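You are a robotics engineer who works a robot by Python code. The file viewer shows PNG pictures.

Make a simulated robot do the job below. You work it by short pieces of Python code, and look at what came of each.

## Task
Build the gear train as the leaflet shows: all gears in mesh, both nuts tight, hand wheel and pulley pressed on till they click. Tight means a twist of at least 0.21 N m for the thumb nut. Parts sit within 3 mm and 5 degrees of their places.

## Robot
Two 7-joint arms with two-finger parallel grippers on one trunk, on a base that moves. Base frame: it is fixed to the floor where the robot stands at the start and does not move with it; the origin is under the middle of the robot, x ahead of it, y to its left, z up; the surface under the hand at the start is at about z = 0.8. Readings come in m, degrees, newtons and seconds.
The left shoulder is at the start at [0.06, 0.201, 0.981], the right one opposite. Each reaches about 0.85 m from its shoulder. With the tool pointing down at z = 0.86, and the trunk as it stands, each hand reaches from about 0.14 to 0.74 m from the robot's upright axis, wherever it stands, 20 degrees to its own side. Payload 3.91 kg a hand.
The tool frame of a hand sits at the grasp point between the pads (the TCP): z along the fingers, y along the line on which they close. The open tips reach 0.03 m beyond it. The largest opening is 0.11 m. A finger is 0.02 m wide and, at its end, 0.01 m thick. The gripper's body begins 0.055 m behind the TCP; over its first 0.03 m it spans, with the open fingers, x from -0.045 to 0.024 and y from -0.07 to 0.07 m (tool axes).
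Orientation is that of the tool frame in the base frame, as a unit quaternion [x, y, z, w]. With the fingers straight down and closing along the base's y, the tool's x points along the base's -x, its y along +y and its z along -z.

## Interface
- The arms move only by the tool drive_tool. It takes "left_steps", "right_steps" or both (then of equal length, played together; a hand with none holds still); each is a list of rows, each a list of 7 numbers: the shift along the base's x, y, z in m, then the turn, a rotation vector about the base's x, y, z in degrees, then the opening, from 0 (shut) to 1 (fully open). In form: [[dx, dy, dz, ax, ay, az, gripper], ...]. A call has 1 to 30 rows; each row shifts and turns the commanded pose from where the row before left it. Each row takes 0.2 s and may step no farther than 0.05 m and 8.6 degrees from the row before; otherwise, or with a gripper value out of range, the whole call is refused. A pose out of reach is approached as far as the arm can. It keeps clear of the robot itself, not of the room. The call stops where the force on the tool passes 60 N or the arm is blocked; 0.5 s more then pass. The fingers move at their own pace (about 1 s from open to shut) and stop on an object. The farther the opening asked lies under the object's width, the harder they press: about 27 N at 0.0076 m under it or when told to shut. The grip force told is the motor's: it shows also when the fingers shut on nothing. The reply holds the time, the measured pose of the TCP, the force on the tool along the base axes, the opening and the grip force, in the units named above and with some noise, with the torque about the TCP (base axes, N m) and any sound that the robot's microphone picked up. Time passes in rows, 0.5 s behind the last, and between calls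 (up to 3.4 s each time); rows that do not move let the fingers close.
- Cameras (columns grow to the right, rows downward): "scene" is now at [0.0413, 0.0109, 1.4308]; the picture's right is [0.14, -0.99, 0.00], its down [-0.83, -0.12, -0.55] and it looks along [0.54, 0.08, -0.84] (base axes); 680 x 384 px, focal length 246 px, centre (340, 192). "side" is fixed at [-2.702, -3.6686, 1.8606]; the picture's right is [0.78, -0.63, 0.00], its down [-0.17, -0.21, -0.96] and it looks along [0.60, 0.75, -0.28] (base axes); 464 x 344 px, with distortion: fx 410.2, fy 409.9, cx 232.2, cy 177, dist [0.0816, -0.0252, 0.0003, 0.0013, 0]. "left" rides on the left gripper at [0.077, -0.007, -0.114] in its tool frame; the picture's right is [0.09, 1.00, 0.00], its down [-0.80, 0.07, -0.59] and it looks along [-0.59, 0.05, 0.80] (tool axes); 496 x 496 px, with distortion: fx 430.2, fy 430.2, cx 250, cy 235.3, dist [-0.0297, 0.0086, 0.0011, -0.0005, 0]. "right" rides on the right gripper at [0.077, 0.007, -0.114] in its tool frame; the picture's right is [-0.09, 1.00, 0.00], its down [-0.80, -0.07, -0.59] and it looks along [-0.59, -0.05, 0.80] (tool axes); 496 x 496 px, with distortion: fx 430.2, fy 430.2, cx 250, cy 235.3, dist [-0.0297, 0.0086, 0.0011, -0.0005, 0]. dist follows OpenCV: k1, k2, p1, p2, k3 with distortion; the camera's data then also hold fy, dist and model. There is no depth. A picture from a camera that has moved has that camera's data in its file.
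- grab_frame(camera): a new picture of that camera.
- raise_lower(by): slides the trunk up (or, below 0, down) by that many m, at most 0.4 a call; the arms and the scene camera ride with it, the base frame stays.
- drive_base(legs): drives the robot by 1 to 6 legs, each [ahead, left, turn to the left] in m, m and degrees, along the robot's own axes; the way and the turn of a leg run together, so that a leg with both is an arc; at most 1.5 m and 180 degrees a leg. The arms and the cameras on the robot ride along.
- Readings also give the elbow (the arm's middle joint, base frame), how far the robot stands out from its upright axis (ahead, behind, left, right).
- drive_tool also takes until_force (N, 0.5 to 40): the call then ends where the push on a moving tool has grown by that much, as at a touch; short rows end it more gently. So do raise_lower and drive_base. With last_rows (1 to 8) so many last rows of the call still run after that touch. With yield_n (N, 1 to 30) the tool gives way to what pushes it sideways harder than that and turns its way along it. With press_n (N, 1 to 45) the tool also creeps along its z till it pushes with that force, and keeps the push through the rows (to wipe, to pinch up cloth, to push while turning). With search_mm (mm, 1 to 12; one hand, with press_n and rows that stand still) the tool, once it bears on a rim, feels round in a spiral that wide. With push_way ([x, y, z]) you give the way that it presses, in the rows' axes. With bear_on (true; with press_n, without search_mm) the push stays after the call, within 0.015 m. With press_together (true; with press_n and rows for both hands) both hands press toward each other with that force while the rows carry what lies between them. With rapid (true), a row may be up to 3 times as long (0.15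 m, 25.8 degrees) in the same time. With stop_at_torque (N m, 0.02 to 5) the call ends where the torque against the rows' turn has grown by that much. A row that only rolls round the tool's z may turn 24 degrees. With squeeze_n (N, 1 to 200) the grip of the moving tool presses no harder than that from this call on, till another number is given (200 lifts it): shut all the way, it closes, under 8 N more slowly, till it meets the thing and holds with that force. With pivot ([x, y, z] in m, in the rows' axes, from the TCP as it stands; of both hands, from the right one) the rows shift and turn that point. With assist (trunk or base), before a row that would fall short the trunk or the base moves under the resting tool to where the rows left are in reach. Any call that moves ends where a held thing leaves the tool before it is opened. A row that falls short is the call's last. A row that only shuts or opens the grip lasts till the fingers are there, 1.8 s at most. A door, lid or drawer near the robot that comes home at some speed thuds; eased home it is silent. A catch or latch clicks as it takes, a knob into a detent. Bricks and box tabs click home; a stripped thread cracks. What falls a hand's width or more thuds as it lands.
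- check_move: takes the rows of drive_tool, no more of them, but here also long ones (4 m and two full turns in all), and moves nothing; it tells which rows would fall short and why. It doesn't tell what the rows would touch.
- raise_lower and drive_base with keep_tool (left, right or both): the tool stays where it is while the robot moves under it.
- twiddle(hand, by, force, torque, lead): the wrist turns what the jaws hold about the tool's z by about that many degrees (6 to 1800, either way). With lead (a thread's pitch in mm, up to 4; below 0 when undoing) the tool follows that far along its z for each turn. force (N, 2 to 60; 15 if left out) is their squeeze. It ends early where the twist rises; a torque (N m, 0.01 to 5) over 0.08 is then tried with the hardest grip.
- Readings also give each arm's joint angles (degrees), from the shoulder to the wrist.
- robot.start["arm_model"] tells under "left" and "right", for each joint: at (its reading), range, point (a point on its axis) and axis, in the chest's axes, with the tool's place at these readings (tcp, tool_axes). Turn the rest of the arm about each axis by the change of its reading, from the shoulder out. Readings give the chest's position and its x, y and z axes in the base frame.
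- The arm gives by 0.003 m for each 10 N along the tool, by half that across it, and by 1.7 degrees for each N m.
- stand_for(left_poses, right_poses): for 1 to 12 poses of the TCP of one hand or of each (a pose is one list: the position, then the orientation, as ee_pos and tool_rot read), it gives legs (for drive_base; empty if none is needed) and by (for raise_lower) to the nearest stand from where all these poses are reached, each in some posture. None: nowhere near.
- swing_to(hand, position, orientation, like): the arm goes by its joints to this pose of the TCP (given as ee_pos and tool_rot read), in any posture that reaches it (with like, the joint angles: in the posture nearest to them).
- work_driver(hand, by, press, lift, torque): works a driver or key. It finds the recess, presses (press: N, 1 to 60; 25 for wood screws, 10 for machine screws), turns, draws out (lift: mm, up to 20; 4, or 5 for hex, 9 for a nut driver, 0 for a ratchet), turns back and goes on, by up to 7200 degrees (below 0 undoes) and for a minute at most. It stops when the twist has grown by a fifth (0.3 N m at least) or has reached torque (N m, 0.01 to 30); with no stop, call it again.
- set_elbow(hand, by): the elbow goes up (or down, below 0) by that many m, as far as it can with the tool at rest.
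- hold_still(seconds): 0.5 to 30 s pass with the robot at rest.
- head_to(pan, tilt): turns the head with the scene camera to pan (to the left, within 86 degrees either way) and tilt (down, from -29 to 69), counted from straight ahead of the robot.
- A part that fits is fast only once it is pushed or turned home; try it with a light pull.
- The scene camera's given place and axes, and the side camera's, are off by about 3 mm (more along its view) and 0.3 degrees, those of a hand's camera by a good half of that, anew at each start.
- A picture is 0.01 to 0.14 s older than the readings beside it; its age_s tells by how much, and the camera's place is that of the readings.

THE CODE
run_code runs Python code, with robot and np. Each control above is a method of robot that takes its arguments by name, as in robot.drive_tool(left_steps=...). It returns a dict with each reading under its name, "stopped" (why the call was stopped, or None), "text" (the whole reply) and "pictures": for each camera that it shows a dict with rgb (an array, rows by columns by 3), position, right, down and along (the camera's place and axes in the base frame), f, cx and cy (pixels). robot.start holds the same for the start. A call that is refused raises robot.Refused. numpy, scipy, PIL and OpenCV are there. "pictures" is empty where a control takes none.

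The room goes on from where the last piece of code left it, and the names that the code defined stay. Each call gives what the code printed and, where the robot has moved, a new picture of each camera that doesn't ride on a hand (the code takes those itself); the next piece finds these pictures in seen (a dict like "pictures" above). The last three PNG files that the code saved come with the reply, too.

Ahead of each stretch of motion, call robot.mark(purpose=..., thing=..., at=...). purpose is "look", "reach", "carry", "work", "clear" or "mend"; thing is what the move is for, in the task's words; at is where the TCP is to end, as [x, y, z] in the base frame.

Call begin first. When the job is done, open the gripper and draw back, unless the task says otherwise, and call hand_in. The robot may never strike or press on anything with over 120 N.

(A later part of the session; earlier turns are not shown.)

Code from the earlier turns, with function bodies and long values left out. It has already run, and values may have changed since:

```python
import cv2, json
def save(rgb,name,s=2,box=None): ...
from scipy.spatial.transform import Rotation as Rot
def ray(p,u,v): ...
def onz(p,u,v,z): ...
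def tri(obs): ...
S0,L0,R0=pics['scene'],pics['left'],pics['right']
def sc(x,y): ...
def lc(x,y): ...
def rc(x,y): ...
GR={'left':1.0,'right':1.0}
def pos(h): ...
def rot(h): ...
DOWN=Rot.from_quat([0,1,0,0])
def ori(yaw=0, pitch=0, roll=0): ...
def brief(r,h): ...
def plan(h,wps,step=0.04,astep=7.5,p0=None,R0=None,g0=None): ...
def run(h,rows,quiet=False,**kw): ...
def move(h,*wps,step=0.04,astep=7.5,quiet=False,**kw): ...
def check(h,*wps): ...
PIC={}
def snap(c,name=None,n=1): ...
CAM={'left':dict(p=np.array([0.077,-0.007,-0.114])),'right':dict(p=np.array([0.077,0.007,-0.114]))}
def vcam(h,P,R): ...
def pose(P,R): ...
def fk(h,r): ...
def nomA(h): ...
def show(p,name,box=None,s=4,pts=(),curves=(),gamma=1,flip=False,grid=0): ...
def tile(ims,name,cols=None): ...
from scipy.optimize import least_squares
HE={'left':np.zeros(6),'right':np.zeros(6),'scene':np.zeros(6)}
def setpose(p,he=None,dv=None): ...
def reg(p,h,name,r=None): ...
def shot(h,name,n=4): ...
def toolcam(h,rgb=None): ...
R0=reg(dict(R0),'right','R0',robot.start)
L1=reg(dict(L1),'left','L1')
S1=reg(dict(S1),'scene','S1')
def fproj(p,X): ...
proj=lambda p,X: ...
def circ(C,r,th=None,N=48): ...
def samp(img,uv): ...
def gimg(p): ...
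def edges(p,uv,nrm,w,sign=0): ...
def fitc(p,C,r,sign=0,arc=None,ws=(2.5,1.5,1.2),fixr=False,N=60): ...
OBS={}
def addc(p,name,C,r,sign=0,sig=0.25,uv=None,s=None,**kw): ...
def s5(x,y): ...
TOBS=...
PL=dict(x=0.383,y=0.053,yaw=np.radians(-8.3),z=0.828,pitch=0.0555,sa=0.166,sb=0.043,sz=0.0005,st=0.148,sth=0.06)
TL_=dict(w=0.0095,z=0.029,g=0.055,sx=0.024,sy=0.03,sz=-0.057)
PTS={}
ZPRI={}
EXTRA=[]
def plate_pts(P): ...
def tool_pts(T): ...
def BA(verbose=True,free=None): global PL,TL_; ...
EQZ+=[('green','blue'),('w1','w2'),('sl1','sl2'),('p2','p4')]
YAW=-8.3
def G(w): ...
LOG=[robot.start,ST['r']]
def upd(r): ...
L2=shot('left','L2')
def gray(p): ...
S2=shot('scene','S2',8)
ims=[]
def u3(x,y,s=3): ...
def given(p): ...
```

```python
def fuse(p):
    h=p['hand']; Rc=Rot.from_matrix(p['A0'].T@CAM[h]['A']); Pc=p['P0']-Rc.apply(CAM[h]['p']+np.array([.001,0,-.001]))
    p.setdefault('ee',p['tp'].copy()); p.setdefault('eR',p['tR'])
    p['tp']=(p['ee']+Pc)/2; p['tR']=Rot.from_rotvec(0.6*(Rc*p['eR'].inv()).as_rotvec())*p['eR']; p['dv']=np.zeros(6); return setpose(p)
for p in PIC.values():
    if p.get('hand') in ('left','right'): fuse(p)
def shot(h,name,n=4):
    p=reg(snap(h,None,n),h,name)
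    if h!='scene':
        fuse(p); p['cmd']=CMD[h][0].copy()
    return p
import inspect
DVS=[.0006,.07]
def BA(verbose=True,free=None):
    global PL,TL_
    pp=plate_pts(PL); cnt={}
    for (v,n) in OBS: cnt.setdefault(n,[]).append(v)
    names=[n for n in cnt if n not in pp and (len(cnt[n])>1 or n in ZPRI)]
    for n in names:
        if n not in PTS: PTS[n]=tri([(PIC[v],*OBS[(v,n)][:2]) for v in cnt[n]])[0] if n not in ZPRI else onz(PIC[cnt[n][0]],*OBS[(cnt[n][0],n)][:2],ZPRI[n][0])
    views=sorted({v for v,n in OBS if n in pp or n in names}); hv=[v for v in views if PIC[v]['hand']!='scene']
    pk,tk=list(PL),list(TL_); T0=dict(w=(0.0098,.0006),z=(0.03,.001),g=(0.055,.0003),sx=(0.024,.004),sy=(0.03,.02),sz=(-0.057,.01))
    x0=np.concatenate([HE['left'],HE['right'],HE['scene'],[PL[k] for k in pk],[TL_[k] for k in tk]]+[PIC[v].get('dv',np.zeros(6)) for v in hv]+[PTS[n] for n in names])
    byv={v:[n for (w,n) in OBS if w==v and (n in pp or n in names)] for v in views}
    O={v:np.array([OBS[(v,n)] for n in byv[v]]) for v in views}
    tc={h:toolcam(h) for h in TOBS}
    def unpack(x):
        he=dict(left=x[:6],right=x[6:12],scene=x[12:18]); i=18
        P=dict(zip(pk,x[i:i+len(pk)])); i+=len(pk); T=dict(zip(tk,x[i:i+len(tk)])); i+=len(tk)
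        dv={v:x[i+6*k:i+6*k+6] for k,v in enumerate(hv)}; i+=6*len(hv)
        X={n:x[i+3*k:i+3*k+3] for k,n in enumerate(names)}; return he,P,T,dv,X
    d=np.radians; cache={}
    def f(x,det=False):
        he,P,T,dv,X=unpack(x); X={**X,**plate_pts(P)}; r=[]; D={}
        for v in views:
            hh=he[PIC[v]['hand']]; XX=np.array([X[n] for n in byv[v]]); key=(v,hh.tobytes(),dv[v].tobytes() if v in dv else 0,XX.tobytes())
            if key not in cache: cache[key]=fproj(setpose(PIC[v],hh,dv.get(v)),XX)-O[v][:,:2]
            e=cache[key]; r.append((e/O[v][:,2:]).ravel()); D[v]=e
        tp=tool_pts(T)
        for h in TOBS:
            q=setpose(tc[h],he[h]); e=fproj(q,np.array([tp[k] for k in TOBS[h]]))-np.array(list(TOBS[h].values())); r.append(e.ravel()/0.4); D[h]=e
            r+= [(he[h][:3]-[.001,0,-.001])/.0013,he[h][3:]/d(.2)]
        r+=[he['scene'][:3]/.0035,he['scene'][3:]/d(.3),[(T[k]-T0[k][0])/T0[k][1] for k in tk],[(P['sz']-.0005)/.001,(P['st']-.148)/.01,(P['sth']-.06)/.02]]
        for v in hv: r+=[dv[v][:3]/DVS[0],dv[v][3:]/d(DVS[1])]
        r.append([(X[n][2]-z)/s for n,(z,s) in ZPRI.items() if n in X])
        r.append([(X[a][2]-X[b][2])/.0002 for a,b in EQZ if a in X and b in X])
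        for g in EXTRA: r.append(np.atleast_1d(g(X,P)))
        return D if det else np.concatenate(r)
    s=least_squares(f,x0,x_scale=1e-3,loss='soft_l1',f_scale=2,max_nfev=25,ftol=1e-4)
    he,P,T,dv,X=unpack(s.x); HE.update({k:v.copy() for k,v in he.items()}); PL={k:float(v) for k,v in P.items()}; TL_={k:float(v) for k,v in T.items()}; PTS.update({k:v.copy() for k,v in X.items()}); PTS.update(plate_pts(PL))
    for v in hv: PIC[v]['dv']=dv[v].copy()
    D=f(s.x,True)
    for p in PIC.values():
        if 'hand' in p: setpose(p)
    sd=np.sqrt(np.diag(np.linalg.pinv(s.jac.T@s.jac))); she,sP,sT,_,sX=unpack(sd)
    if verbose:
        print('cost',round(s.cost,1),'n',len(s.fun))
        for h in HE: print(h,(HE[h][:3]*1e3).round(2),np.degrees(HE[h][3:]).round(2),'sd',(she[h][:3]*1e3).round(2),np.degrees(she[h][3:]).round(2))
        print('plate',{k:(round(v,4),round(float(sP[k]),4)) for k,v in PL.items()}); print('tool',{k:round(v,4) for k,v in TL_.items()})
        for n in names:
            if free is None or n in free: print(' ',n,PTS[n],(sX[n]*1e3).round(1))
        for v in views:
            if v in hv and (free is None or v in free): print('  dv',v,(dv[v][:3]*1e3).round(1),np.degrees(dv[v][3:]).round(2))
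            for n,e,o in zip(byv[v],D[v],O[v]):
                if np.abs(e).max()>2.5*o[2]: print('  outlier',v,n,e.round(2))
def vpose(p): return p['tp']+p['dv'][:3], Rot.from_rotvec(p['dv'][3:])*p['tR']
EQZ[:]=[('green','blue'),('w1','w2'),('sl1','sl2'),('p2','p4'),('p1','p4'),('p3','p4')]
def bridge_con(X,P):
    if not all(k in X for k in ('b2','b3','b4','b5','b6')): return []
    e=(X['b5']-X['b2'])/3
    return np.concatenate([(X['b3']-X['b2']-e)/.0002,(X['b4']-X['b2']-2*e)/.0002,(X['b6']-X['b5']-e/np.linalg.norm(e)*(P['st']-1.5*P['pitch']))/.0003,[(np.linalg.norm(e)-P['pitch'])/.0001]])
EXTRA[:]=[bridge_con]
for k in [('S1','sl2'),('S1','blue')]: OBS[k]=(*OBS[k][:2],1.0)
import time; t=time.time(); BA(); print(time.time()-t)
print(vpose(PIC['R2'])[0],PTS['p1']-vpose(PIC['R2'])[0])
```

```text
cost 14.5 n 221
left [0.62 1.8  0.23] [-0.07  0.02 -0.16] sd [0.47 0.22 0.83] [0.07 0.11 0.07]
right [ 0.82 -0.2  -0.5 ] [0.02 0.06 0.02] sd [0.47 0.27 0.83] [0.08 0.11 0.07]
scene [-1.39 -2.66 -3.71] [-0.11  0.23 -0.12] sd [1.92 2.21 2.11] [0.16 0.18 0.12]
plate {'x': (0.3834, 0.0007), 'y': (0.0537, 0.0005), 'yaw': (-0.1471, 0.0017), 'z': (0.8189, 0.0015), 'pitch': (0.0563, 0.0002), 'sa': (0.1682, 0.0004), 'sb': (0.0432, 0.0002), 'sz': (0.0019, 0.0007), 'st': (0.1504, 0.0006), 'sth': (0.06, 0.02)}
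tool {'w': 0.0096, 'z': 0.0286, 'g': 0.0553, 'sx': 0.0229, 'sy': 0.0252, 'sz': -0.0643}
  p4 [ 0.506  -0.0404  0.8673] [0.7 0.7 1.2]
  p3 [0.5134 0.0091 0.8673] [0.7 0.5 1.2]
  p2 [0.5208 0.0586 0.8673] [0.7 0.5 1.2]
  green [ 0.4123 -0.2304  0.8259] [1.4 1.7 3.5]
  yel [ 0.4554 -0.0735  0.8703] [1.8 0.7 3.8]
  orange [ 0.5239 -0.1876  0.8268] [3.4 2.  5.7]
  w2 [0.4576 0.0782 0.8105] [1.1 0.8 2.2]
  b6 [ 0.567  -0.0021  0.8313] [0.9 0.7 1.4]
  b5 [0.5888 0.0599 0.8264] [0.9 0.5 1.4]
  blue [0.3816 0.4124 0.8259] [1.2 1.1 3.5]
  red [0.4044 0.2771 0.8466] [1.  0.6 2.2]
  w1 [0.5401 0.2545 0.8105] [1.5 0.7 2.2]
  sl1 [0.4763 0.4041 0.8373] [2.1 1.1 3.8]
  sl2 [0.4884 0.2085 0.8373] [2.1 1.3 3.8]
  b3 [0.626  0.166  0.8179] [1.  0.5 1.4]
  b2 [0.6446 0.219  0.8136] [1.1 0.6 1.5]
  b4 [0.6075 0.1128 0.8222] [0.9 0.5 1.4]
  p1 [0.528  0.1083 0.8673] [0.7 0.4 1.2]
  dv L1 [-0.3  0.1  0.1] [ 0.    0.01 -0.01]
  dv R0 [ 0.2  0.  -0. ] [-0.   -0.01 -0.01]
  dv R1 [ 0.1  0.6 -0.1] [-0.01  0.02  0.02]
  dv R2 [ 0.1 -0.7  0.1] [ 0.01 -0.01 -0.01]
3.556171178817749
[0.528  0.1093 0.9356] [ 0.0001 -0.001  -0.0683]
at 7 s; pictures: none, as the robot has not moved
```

```python
CMD={'right':[np.array([0.5284,0.1090,0.9358]),ori(-8.45)],'left':[np.array([0.3640,0.3328,1.0925]),ori(0)]}
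def track(h,rows,r):
    if r['stopped']:
        CMD[h]=[np.array(r[h+'_ee_pos']),Rot.from_quat(r[h+'_tool_rot'])]
    else:
        for w in rows: CMD[h]=[CMD[h][0]+np.array(w[:3]),Rot.from_rotvec(w[3:6],degrees=True)*CMD[h][1]]
    GR[h]=rows[-1][6]
def brief(r,h):
    R=Rot.from_quat(r[h+'_tool_rot']); e=(R*DOWN.inv()).as_euler('ZYX',degrees=True)
    print(f"t={r['time']} {h} p={np.array(r[h+'_ee_pos'])} -cmd={((np.array(r[h+'_ee_pos'])-CMD[h][0])*1e3).round(1)} ypr={e.round(1)} F={r.get(h+'_mean force',r[h+'_force'])} M={r[h+'_moment']} gap={r[h+'_finger_gap']} gf={r[h+'_grip_force']} stop={r['stopped']}")
    known=('time','left_','right_','trunk','robot x','stands','chest','head pan','right joints allow','left joints allow')
    for l in r['text'].split('\n'):
        if not l.startswith(known): print('   >',l)
def plan(h,wps,step=0.04,astep=7.5):
    p,R=CMD[h]; g=GR[h]; rows=[]
    for w in wps:
        p1=p if w[0] is None else np.array(w[0],float); R1=R if w[1] is None else w[1]; g1=g if w[2] is None else w[2]
        st=w[3] if len(w)>3 else step
        rv=(R1*R.inv()).as_rotvec(degrees=True)
        n=max(1,int(np.ceil(max(np.linalg.norm(p1-p)/st,np.linalg.norm(rv)/astep)-1e-6)))
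        for i in range(n): rows.append([*((p1-p)/n),*(rv/n),float(g1)])
        p,R,g=p1,R1,g1
    return [[float(x) for x in r] for r in rows]
def run(h,rows,quiet=False,**kw):
    while rows:
        r=upd(robot.drive_tool(**{h+'_steps':rows[:30]},**kw)); track(h,rows[:30],r); rows=rows[30:]
        if r['stopped']: break
    if not quiet: brief(r,h)
    return r
def rel(h,d): return CMD[h][0]+np.array(d,float)
def mark(purpose,thing,at): robot.mark(purpose=purpose,thing=thing,at=[round(float(x),4) for x in at])
h='right'
d=PTS['p1']-vpose(PIC['R2'])[0]
Pg=rel(h,[d[0],d[1],d[2]+0.0075])
move(h,(rel(h,[d[0],d[1],-0.02]),ori(YAW),None),(Pg,None,None,0.02))
shot(h,'R3')
r=move(h,(None,None,0))
shot(h,'R4')
tile([show(PIC[v],None,(150,80,350,300),4,gamma=.8) for v in ('R3','R4')],'a.png')
```

```text
t=8.2 right p=[0.5276 0.1081 0.8756] -cmd=[-0.9  0.1  0.6] ypr=[-8.1 -0.  -0.2] F=[-0.4, 0.0, -0.3] M=[0.02, 0.0, 0.03] gap=0.0339 gf=0.0 stop=None
t=9.0 right p=[0.5272 0.1076 0.876 ] -cmd=[-1.3 -0.4  1. ] ypr=[-8.3  0.2  0.1] F=[0.02, 0.04, -0.05] M=[-0.04, 0.02, -0.01] gap=0.0088 gf=26.6 stop=None
at 9 s; pictures: scene, side, a.png
```

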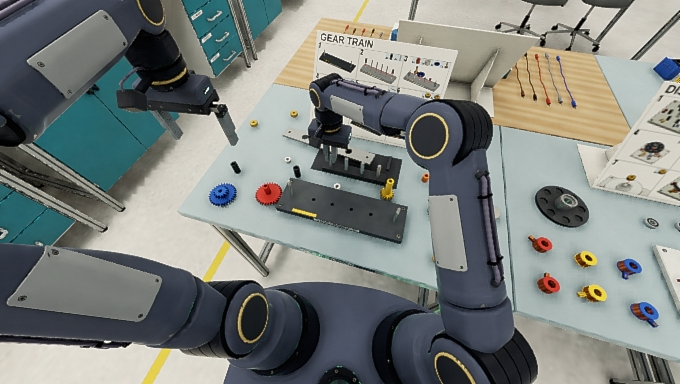

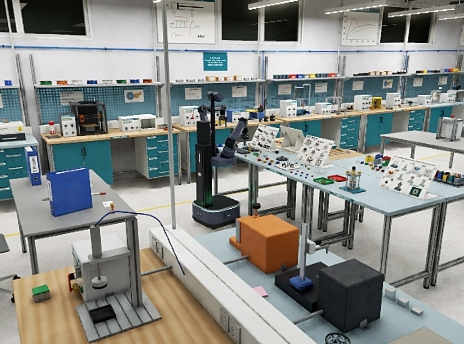

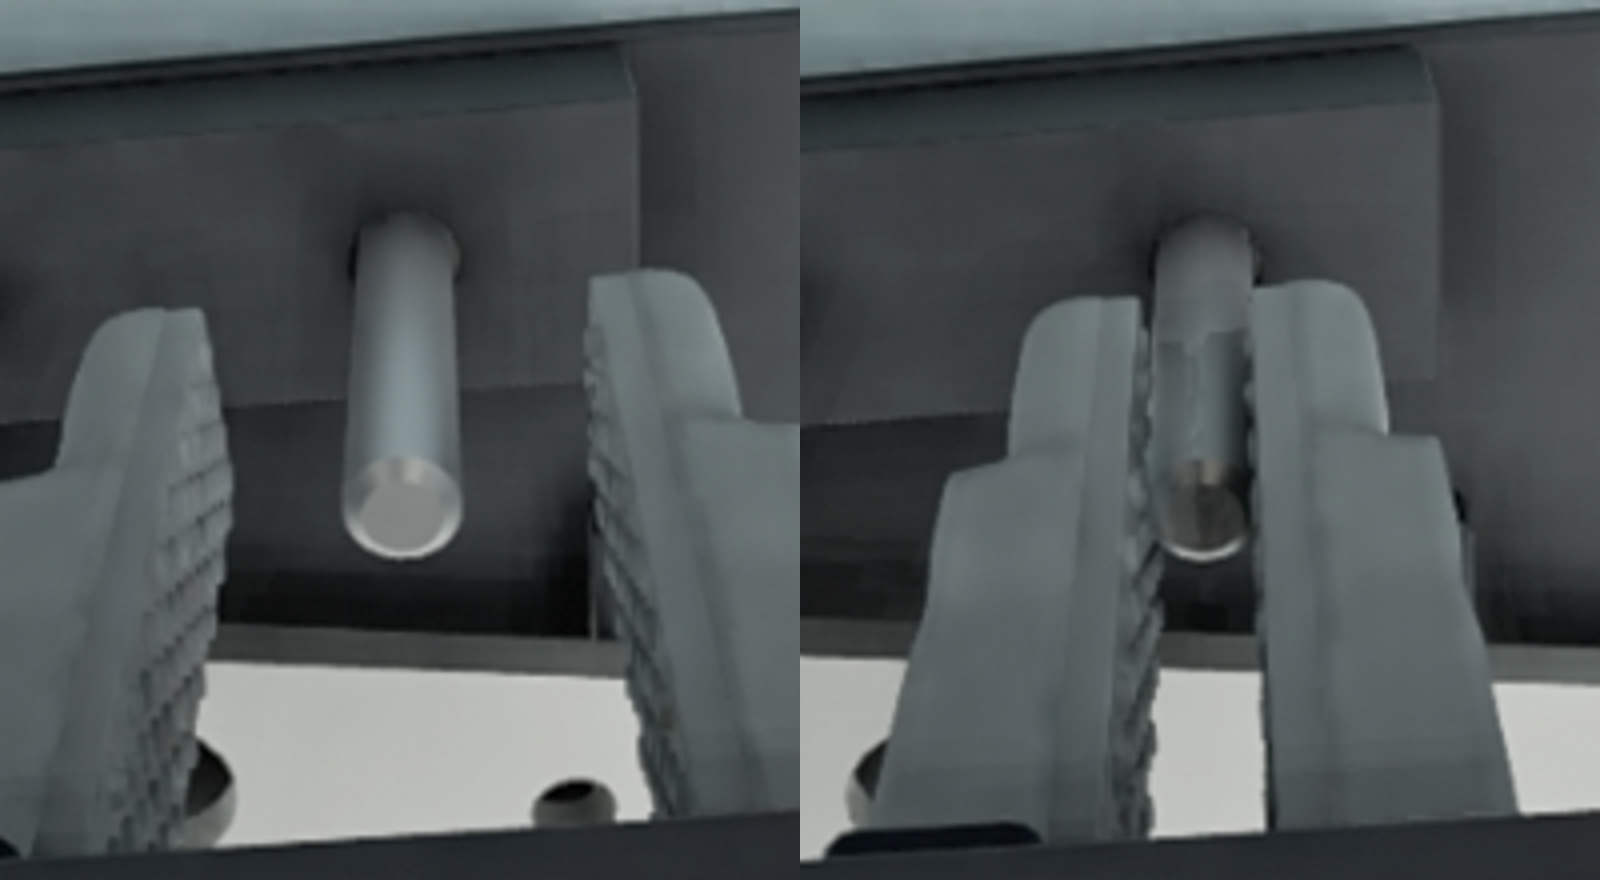

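```python
H=PTS['h1']; print(H)
mark('carry','pin 1',[H[0],H[1],0.875])
z=CMD[h][0][2]
move(h,(rel(h,[0,0,0.03]),None,None,0.015),(rel(h,[-0.02,0.004,0.045]),None,None),([H[0]+0.02,H[1]-0.004,z+0.043],None,None),([H[0],H[1],z+0.032],None,None))
p=shot(h,'R5')
show(p,'a.png',s=3,pts=fproj(p,np.array([PTS[k] for k in ('h1','h2','h3','sFL','sNL','stL0','stL','w2','sl2')])),grid=20,gamma=.7)
show(p,'b.png',(200,70,300,240),8,pts=[proj(p,H)],grid=10,gamma=.7)
```

```text
[0.3957 0.1373 0.8189]
t=11.5 right p=[0.3966 0.1385 0.9092] -cmd=[0.9 1.2 2.2] ypr=[-8.3  0.2  0.1] F=[0.3, 0.6, -0.2] M=[-0.01, 0.04, -0.02] gap=0.0087 gf=27.3 stop=None
at 12 s; pictures: scene, side, a.png, b.png
```

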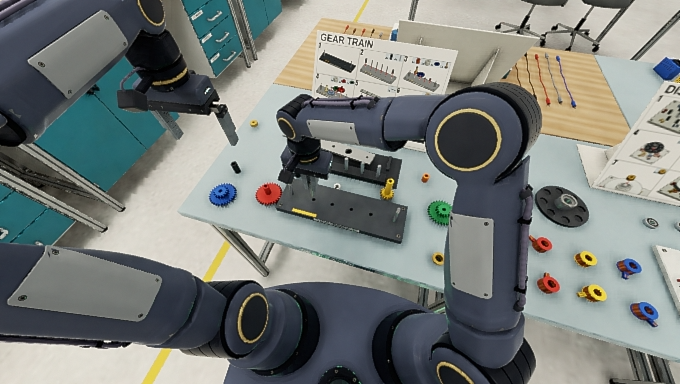

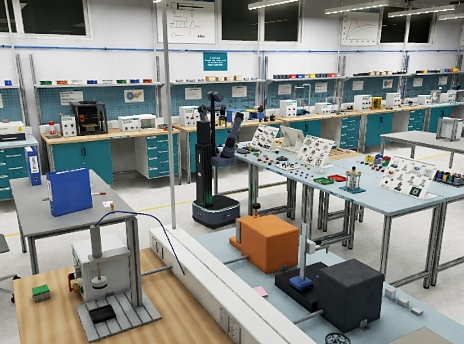

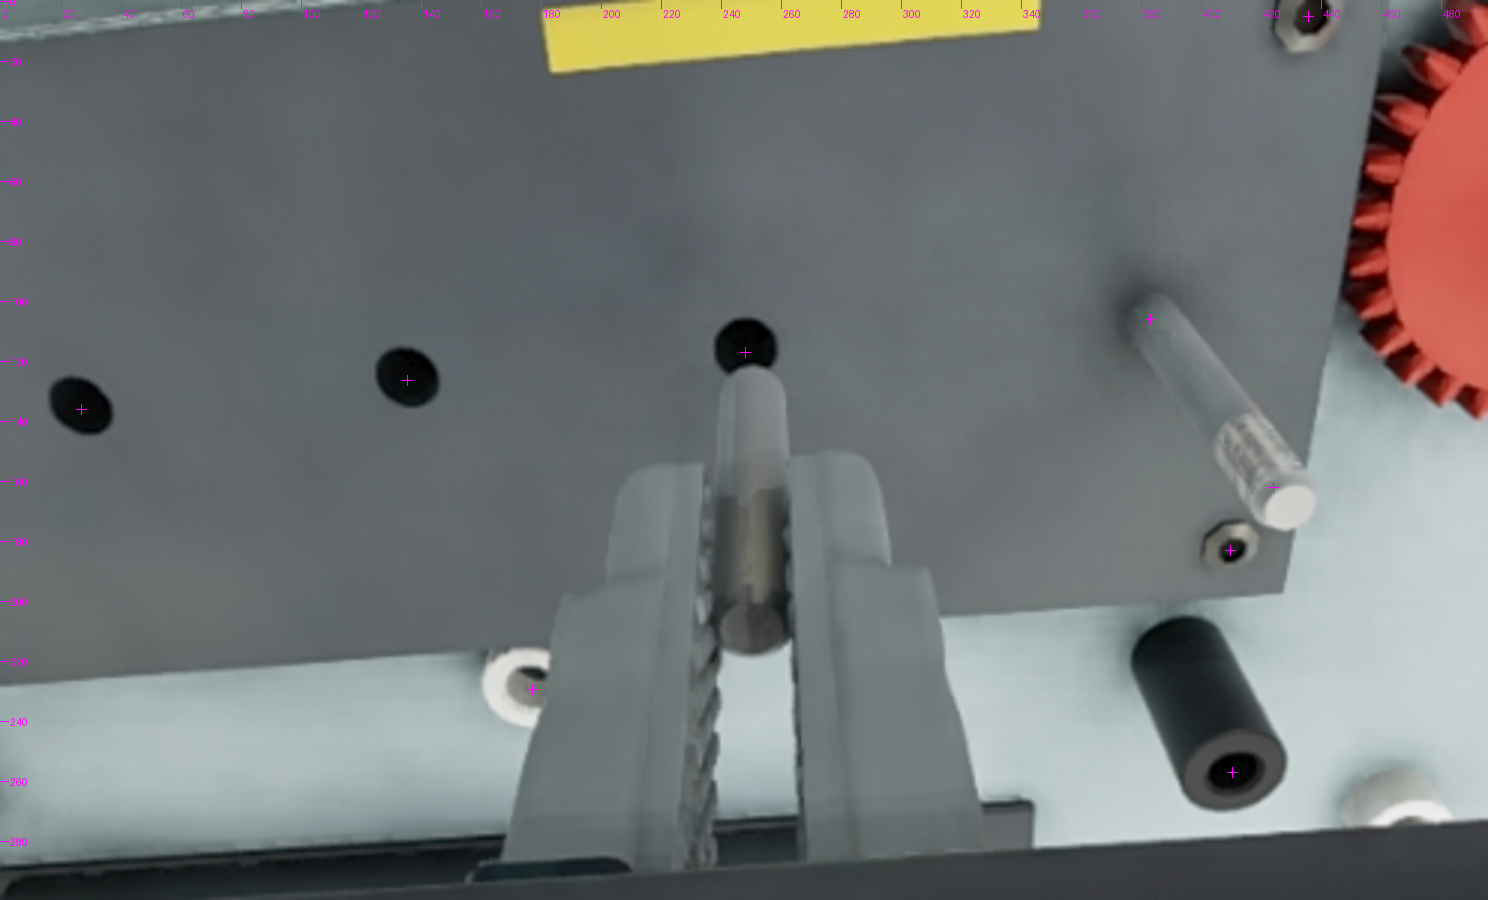

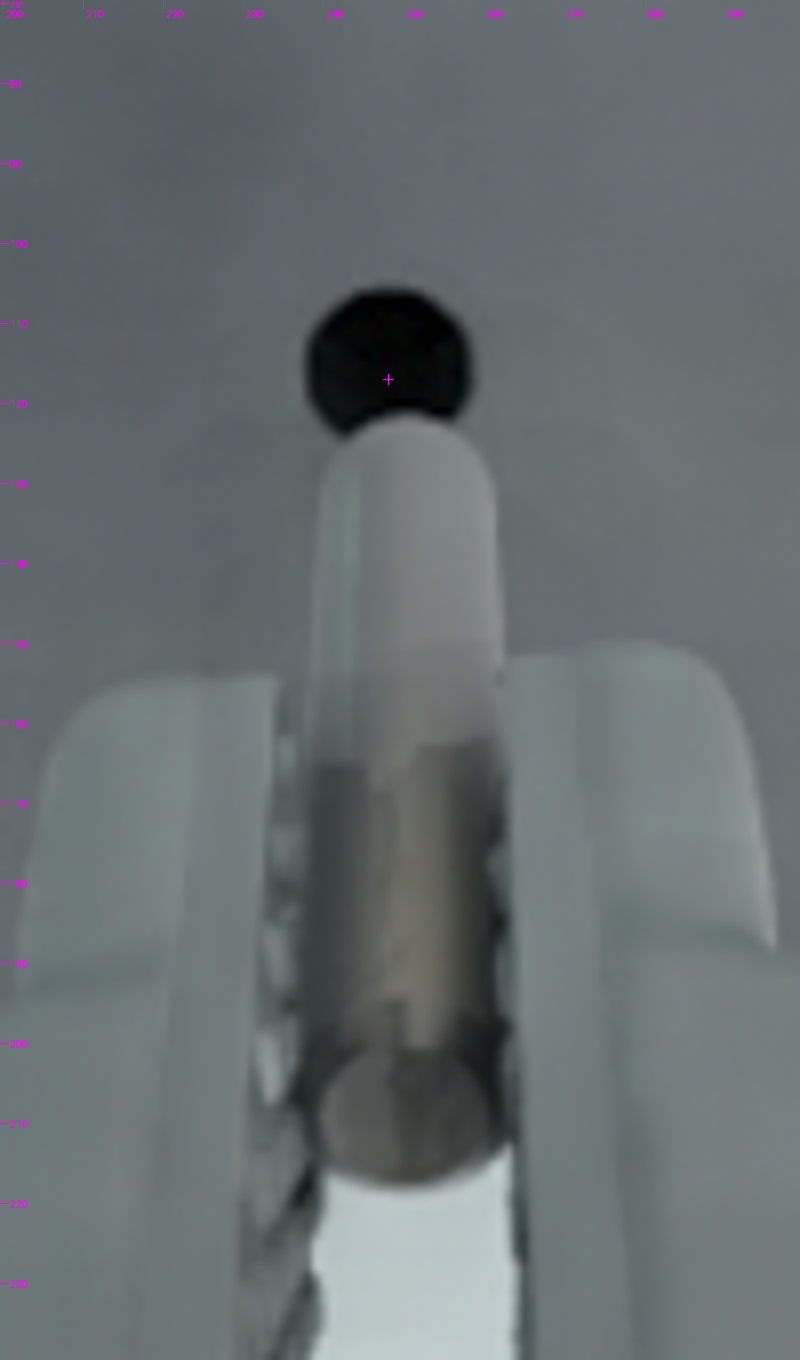

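```python
ims=[]; p=PIC['R5']; Z=PL['z']
ims.append(addc(p,'h1',PTS['h1'],.0052,1,arc=(70,290),uv=u3(746,346)))
for n,rr in (('h2',.0052),('h3',.0052),('sFL',.0022),('sl2',.0044)): ims.append(addc(p,n,PTS[n],rr,1))
ims.append(addc(p,'stL',0.881,.0034,-1,uv=u3(1289,507),sig=.4))
ims.append(addc(L1,'stL',0.881,.0034,-1,uv=lc(141,193)[1:],sig=.5,ws=(1.2,1.2)))
ims.append(addc(R0,'stR',0.881,.0034,-1,uv=rc(431,63)[1:],sig=.6,ws=(1.2,1.2)))
p=PIC['R3']
ims.append(addc(p,'p1',PTS['p1'],.005,-1,arc=(-120,120),sig=.4))
ims.append(addc(p,'p2',PTS['p2'],.005,-1,arc=(-120,120),sig=.4))
tile(ims,'a.png',5)
del OBS[('R3','p2')]
BA(free=['p1','sl1','sl2','R3','R5'])
def intool(p,X): P,R=vpose(p); return R.inv().apply(np.array(X)-P)
print('p1 in tool',intool(PIC['R3'],PTS['p1']))
p=PIC['R5']; print('h1 in tool',intool(p,PTS['h1']),vpose(p)[0],CMD[h][0])
q=toolcam(h,p['rgb'])
for z in (0.060,0.062,0.064,0.066,0.068): print(z,fitc(q,onz(q,249,131,z),.005,0,arc=(-100,100),ws=(2,1.5,1.2))[:3])
```

```text
R5 h1 C=[0.3952 0.1373 0.8189] d=10.10 rms=0.09
R5 h2 C=[0.3869 0.0816 0.8189] d=10.16 rms=0.12
R5 h3 C=[0.3786 0.026  0.8189] d=10.14 rms=0.10
R5 sFL C=[0.4507 0.214  0.8207] d=4.67 rms=0.08
R5 sl2 C=[0.488  0.2086 0.8373] d=8.83 rms=0.16
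R5 stL C=[0.4074 0.2037 0.881 ] d=6.19 rms=0.14
L1 stL C=[0.4063 0.2014 0.881 ] d=7.60 rms=0.14
R0 stR C=[ 0.3619 -0.0952  0.881 ] d=7.86 rms=0.19
R3 p1 C=[0.5281 0.1079 0.8673] d=10.17 rms=0.07
R3 p2 C=[0.5208 0.0582 0.8673] d=10.42 rms=0.13
cost 16.7 n 251
left [0.67 1.76 0.21] [-0.08  0.02 -0.16] sd [0.46 0.21 0.83] [0.06 0.1  0.07]
right [ 0.9  -0.15 -0.52] [0.04 0.04 0.01] sd [0.46 0.25 0.83] [0.07 0.1  0.07]
scene [-1.52 -2.53 -3.48] [-0.12  0.24 -0.14] sd [1.87 2.16 2.06] [0.16 0.18 0.11]
plate {'x': (0.3832, 0.0006), 'y': (0.0537, 0.0004), 'yaw': (-0.1474, 0.0013), 'z': (0.8188, 0.0012), 'pitch': (0.0564, 0.0001), 'sa': (0.1683, 0.0004), 'sb': (0.0432, 0.0002), 'sz': (0.0023, 0.0005), 'st': (0.1504, 0.0004), 'sth': (0.0659, 0.0005)}
tool {'w': 0.0096, 'z': 0.0286, 'g': 0.0554, 'sx': 0.0227, 'sy': 0.0253, 'sz': -0.0641}
  sl1 [0.4763 0.404  0.8375] [0.9 0.7 1.3]
  sl2 [0.4882 0.2085 0.8375] [0.8 0.4 1.3]
  p1 [0.5279 0.1082 0.8675] [0.7 0.3 1.1]
  dv R3 [-0.1  0.3 -0.1] [0. 0. 0.]
  dv R5 [ 0.3 -0.  -0.1] [-0.03 -0.02  0.03]
p1 in tool [-0.0001 -0.0001  0.0076]
h1 in tool [ 0.0002 -0.0011  0.0896] [0.3963 0.1381 0.9084] [0.3957 0.1373 0.907 ]
0.06 (array([ 0.0035, -0.0009,  0.06  ]), np.float64(0.00584800719408926), 0.2870840346686135)
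0.062 (array([0.0034, 0.0005, 0.062 ]), np.float64(0.004482052581303348), 0.16370394057958146)
0.064 (array([0.0025, 0.0004, 0.064 ]), np.float64(0.004554022534425937), 0.1659158631442289)
0.066 (array([0.0017, 0.0003, 0.066 ]), np.float64(0.004543884311435456), 0.4468196574928712)
0.068 (array([0.0009, 0.0003, 0.068 ]), np.float64(0.00452995778309358), 0.1556456974327533)
at 12 s; pictures: a.png
```

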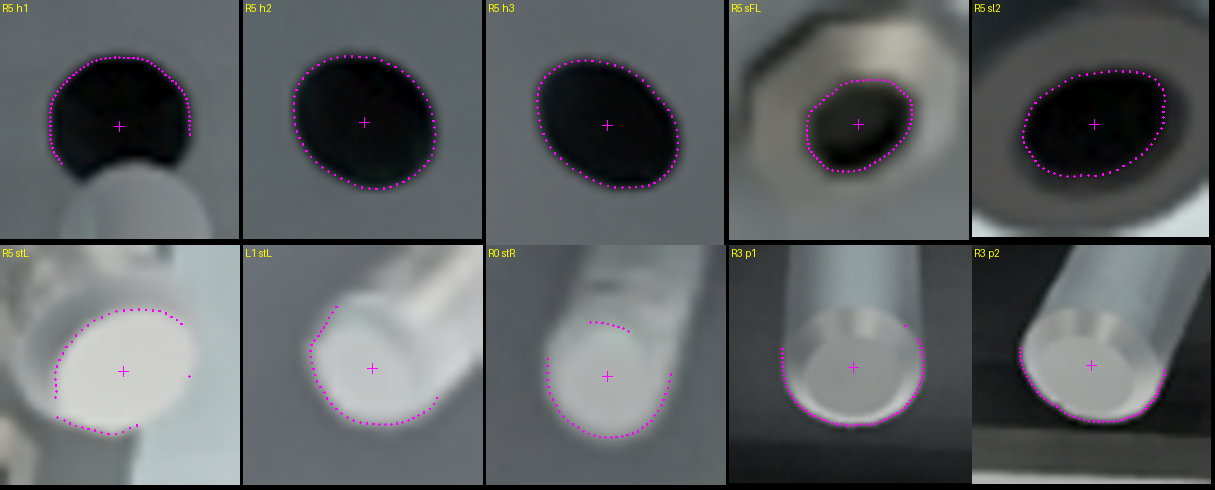

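```python
def tool2w(p,d): return vpose(p)[1].apply(d)
def locate(p,names,verbose=True):
    """refine the view's pose from known points"""
    X=np.array([PTS[n] for n in names]); O=np.array([OBS[(p['name'],n)] for n in names])
    f=lambda dv:np.concatenate([((fproj(setpose(p,None,dv),X)-O[:,:2])/O[:,2:]).ravel(),dv[:3]/DVS[0],dv[3:]/np.radians(DVS[1])])
    s=least_squares(f,np.zeros(6),x_scale=1e-3,loss='soft_l1',f_scale=2); p['dv']=s.x; setpose(p)
    if verbose: print('loc',p['name'],'dv',(s.x[:3]*1e3).round(1),np.degrees(s.x[3:]).round(2),'res',(fproj(p,X)-O[:,:2]).round(1).tolist(),'true-cmd',((vpose(p)[0]-p['cmd'])*1e3).round(1))
d=tool2w(p,[0.0002,-0.0013,0.0145])
move(h,(rel(h,d),None,None,0.008))
p=shot(h,'R6')
ims=[addc(p,n,PTS[n],rr,1) for n,rr in (('h2',.0052),('h3',.0052),('sFL',.0022))]
locate(p,['h2','h3','sFL']); print(intool(p,PTS['h1']))
ims=[show(p,None,(215,95,285,165),10,pts=[proj(p,PTS['h1'])],grid=10,gamma=.7)]
tile(ims,'a.png')
```

```text
t=12.5 right p=[0.3961 0.1359 0.894 ] -cmd=[ 0.8 -0.2  1.5] ypr=[-8.3  0.2  0.1] F=[0.2, 0.4, 0.3] M=[0.0, 0.02, -0.01] gap=0.0087 gf=27.3 stop=None
R6 h2 C=[0.3882 0.0806 0.8188] d=10.25 rms=0.07
R6 h3 C=[0.3799 0.0245 0.8188] d=10.25 rms=0.09
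R6 sFL C=[0.452  0.2137 0.8212] d=4.62 rms=0.06
loc R6 dv [-0.4  0.5 -1.2] [-0.    0.02  0.02] res [[0.1, 0.0], [-0.0, -0.0], [-0.0, -0.1]] true-cmd [-0.1  0.4  0.5]
[-0.0006  0.0006  0.0742]
at 13 s; pictures: scene, side, a.png
```

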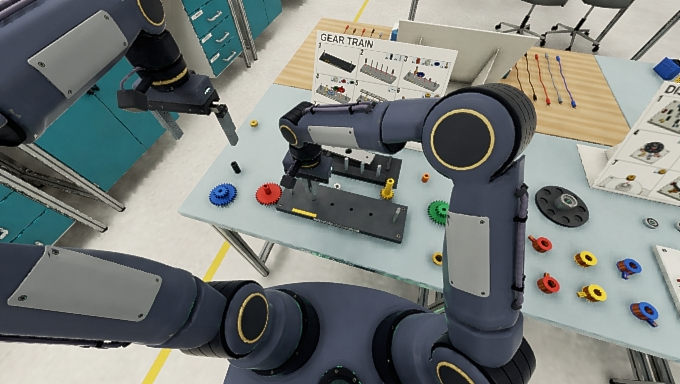

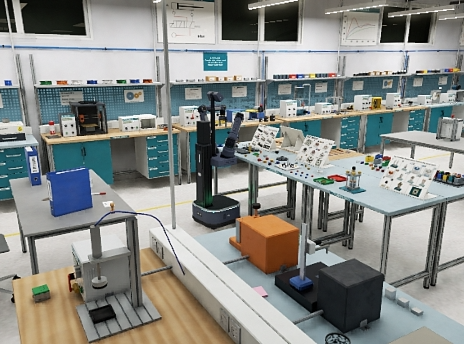

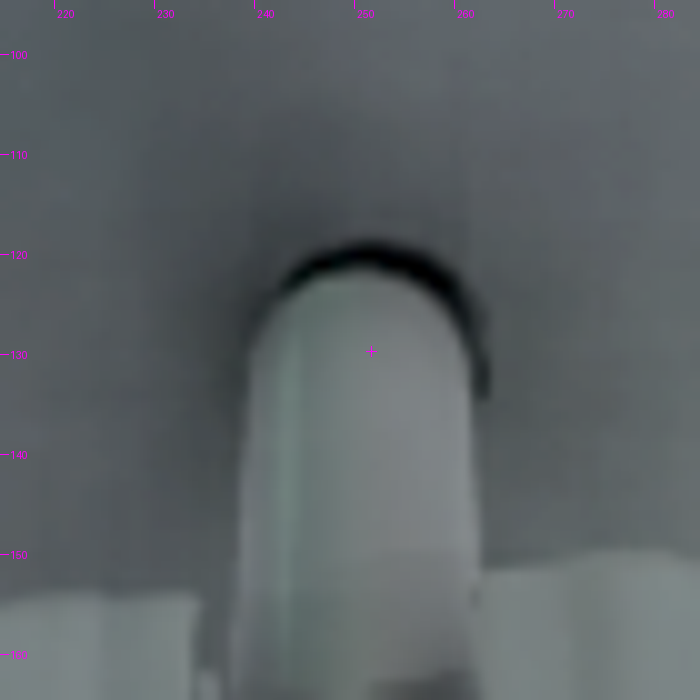

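```python
d=tool2w(p,[-0.0004,0.0003,0.002])
r=move(h,(rel(h,d),None,None,0.003),(rel(h,d+[0,0,-0.021]),None,None,0.0025),until_force=10)
p=shot(h,'R7'); show(p,'a.png',(150,80,350,260),5,grid=10,gamma=.7)
```

```text
t=15.2 right p=[0.3964 0.136  0.8768] -cmd=[0. 0. 0.] ypr=[-8.3  0.2  0.2] F=[0.4, 1.7, -0.1] M=[0.07, -0.05, 0.0] gap=0.0087 gf=27.2 stop=stopped in row 10 (right hand): the force on the tool changed by as much as was asked; the commanded pose now lies on the row's line, as far along as the tool got
   > stopped in row 10 (right hand): the force on the tool changed by as much as was asked; the commanded pose now lies on the row's line, as far along as the tool got
at 15 s; pictures: scene, side, a.png
```

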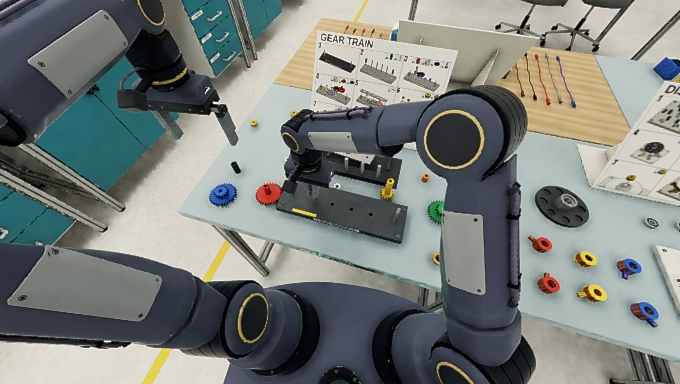

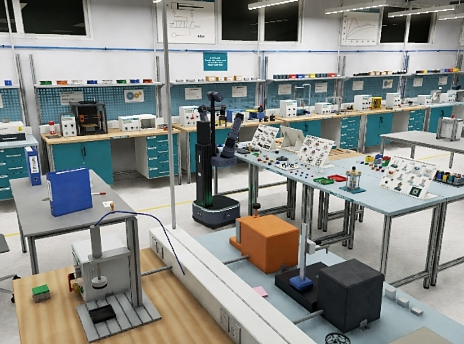

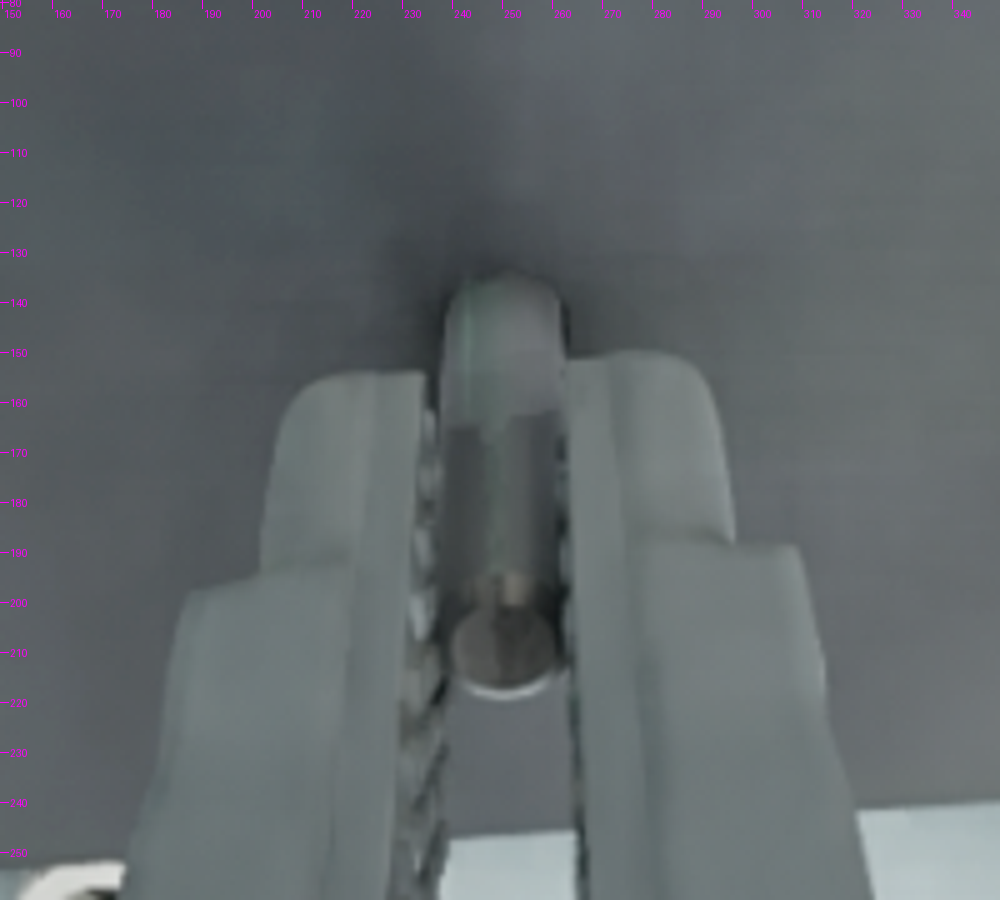

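```python
mark('work','pin 1',pos(h))
r=run(h,[[0,0,0,0,0,0,0]]*4,press_n=20)
CMD[h][0]=pos(h)
p=shot(h,'R8')
for v in ('R7','R8'):
    p=PIC[v]; [addc(p,n,PTS[n],rr,1) for n,rr in (('h2',.0052),('sFL',.0022))]; locate(p,['h2','sFL']); print(vpose(p)[0])
tile([show(PIC[v],None,(200,110,300,240),7,grid=10,gamma=.7) for v in ('R7','R8')],'a.png')
```

```text
t=16.2 right p=[0.3954 0.1365 0.8753] -cmd=[-1.   0.5 -1.5] ypr=[-8.1  0.   0.3] F=[0.48, -0.58, 14.81] M=[-0.12, -0.03, 0.03] gap=0.0088 gf=27.3 stop=None
R7 h2 C=[0.3881 0.0805 0.8188] d=10.28 rms=0.10
R7 sFL C=[0.452  0.2136 0.8212] d=4.63 rms=0.07
loc R7 dv [-0.4  0.6 -1. ] [-0.01  0.02  0.03] res [[0.0, 0.0], [-0.0, -0.1]] true-cmd [-0.8  0.8 -1.6]
[0.3956 0.1368 0.8752]
R8 h2 C=[0.3875 0.0806 0.8188] d=10.25 rms=0.10
R8 sFL C=[0.451  0.213  0.8212] d=4.61 rms=0.08
loc R8 dv [-0.1  0.8 -0.1] [0.   0.   0.02] res [[0.0, 0.0], [0.0, -0.1]] true-cmd [ 0.1  0.4 -0.8]
[0.3955 0.1369 0.8745]
at 16 s; pictures: scene, side, a.png
```

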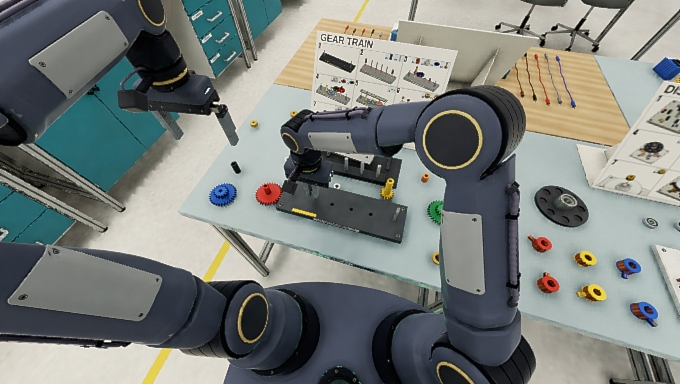

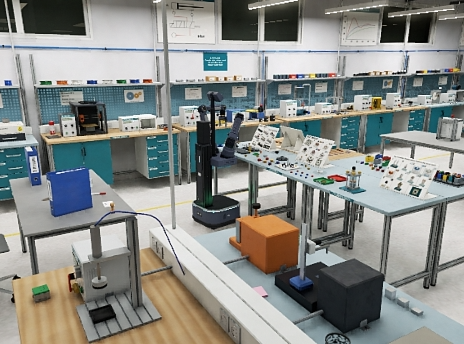

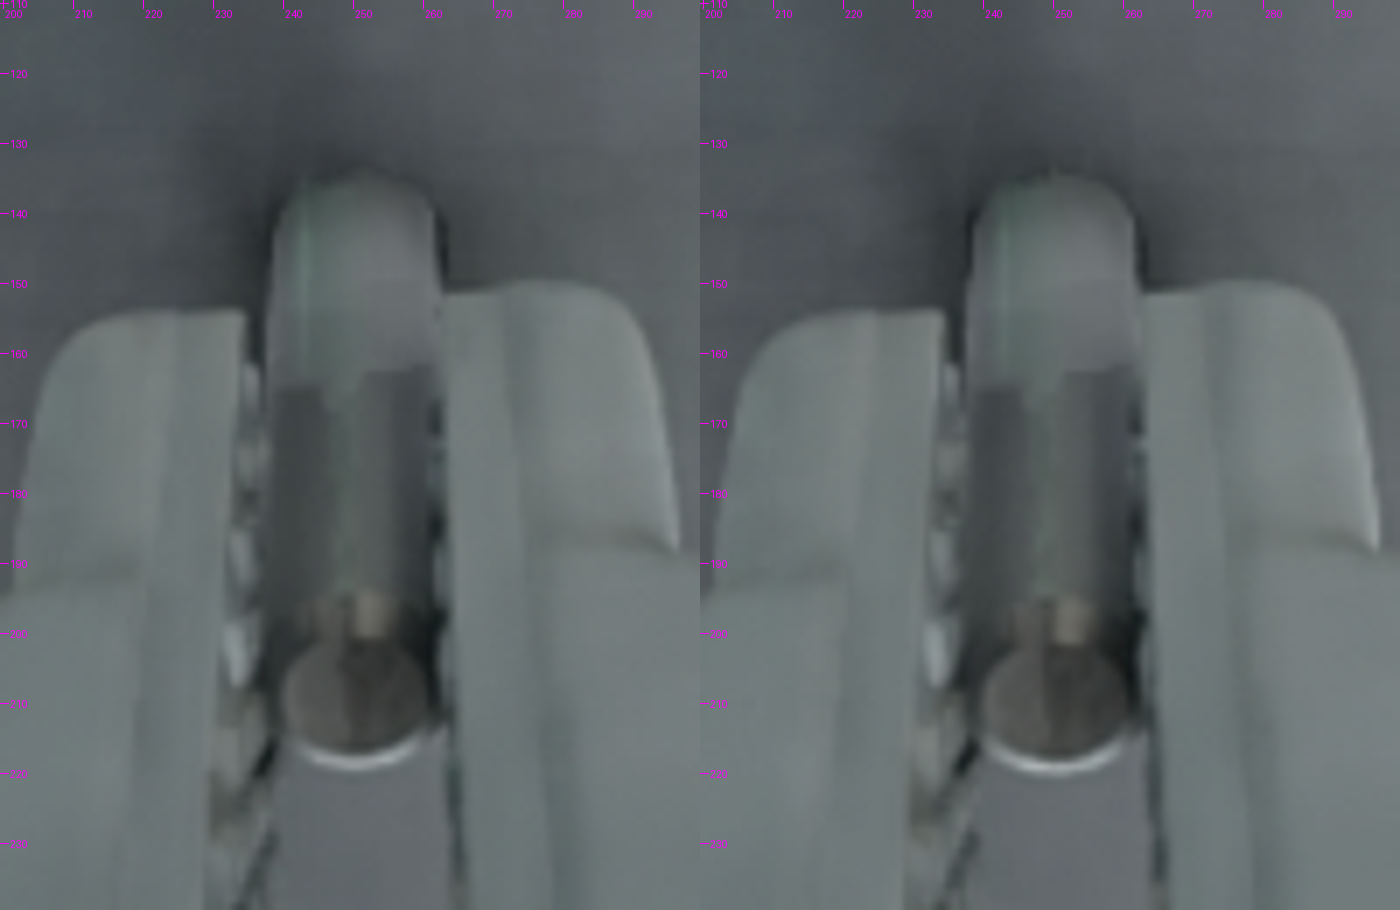

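```python
PINTOP=0.8675
def pin_fetch(k,pre):
    n=f'p{k}'; X=PTS[n]; mark('reach',f'pin {k}',[X[0],X[1],0.875])
    c=CMD[h][0]; u=(X-c)*[1,1,0]; u/=np.linalg.norm(u)
    move(h,*pre,([c[0],c[1],0.908],None,None,0.02),([c[0]+.025*u[0],c[1]+.025*u[1],0.925],None,None),([X[0]-.02*u[0],X[1]-.02*u[1],0.927],ori(YAW),None),([X[0],X[1],0.918],None,None),([X[0],X[1],0.908],None,None))
    p=shot(h,f'P{k}a'); im=addc(p,n,X,.005,-1,arc=(-120,120),sig=.3); locate(p,[n])
    t=intool(p,X); print('pin in tool',t); im.save('a.png'); return p,t
def pin_take(k,p,t):
    d=tool2w(p,t-[0,0,0.0076])
    r=move(h,(rel(h,[d[0],d[1],-0.01]),None,None),(rel(h,d),None,None,0.013))
    pb=shot(h,f'P{k}b'); im=addc(pb,f'p{k}',PTS[f'p{k}'],.005,-1,arc=(-120,120),sig=.3); locate(pb,[f'p{k}']); t=intool(pb,PTS[f'p{k}']); print('pin in tool',t)
    r=move(h,(None,None,0)); assert 0.007<r[h+'_finger_gap']<0.011
    H=PTS[f'h{k}']; mark('carry',f'pin {k}',[H[0],H[1],0.875]); z=CMD[h][0][2]; c=CMD[h][0]; u=(H-c)*[1,1,0]; u/=np.linalg.norm(u)
    r=move(h,(rel(h,[0,0,0.03]),None,None,0.015),(rel(h,.02*u+[0,0,0.045]),None,None),([*(H-.02*u)[:2],z+0.047],None,None),([H[0],H[1],z+0.039],None,None),([H[0],H[1],z+0.028],None,None,.006))
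    p=shot(h,f'P{k}c'); ims=[addc(p,f'h{k}',H,.0052,1,arc=(85,275))]; names=[f'h{k}']
    for n,rr in [(f'h{j}',.0052) for j in range(k+1,5)]+[('sFR',.0023)]:
        uv=proj(p,PTS[n])
        if 15<uv[0]<480 and not(170<uv[0]<330): ims.append(addc(p,n,PTS[n],rr,1)); names.append(n)
    locate(p,names); th=intool(p,H); print('hole in tool',th)
    ims.append(show(p,None,(215,95,285,165),6,pts=[proj(p,H)],grid=10,gamma=.7)); tile(ims,'a.png')
    return p,t,th
mark('clear','pin 1',rel(h,[0,0,0.03]))
move(h,(None,None,G(.03)),quiet=True)
p,t=pin_fetch(2,[])
```

```text
t=20.2 right p=[0.5192 0.0587 0.9007] -cmd=[-1.4  0.1 -7.3] ypr=[-8.3 -0.  -0.3] F=[0.1, 0.3, -0.7] M=[-0.02, -0.01, 0.0] gap=0.0295 gf=0.1 stop=None
P2a p2 C=[0.5205 0.0581 0.8675] d=10.34 rms=0.09
loc P2a dv [0.1 0.5 0. ] [ 0. -0.  0.] res [[0.0, 0.0]] true-cmd [-1.   0.3 -7.2]
pin in tool [-0.001   0.      0.0333]
at 20 s; pictures: scene, side, a.png
```

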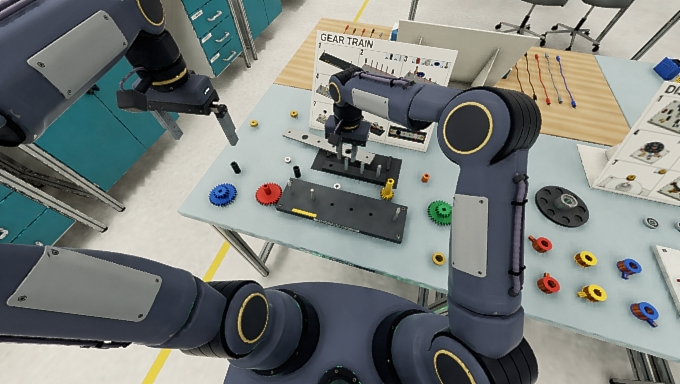

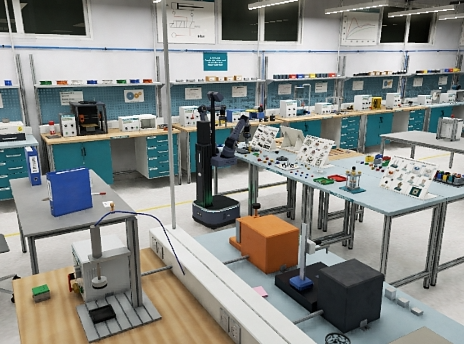

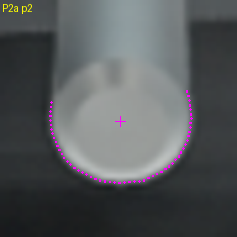

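```python
def sync(h,p=None,xy=False):
    P=vpose(p)[0] if p is not None else pos(h)
    if xy: CMD[h][0]=P.copy()
    else: CMD[h][0]=np.array([*CMD[h][0][:2],P[2]])
sync(h,p,True)
p,t,th=pin_take(2,p,t)
```

```text
t=21.3 right p=[0.5205 0.0575 0.8743] -cmd=[-0.1 -1.1 -0.8] ypr=[-8.3 -0.  -0.3] F=[0.0, -0.2, 0.2] M=[-0.01, 0.01, -0.01] gap=0.0295 gf=0.1 stop=None
P2b p2 C=[0.5211 0.0581 0.8675] d=10.24 rms=0.08
loc P2b dv [-0.3  0.4 -0.2] [0. 0. 0.] res [[0.0, -0.0]] true-cmd [-0.2 -1.3 -0.9]
pin in tool [-0.      0.0013  0.0066]
t=22.1 right p=[0.5206 0.0579 0.8745] -cmd=[-0.  -0.7 -0.6] ypr=[-8.3 -0.  -0.3] F=[0.18, 0.37, 0.41] M=[0.04, 0.03, 0.0] gap=0.0086 gf=26.8 stop=None
t=24.2 right p=[0.3878 0.0797 0.9009] -cmd=[ 0.4 -1.8 -2.2] ypr=[-8.3  0.1 -0.4] F=[0.2, 0.3, 0.1] M=[-0.02, 0.0, 0.01] gap=0.0085 gf=27.1 stop=None
P2c h2 C=[0.3874 0.081  0.8188] d=10.37 rms=0.09
P2c h3 C=[0.379  0.0254 0.8188] d=10.11 rms=0.12
P2c h4 C=[ 0.3707 -0.0303  0.8188] d=10.13 rms=0.07
loc P2c dv [-0.   0.5  0.1] [-0.    0.    0.02] res [[0.1, -0.1], [-0.0, 0.1], [0.0, 0.1]] true-cmd [ 0.6 -1.6 -2.3]
hole in tool [0.0008 0.002  0.082 ]
at 24 s; pictures: scene, side, a.png
```

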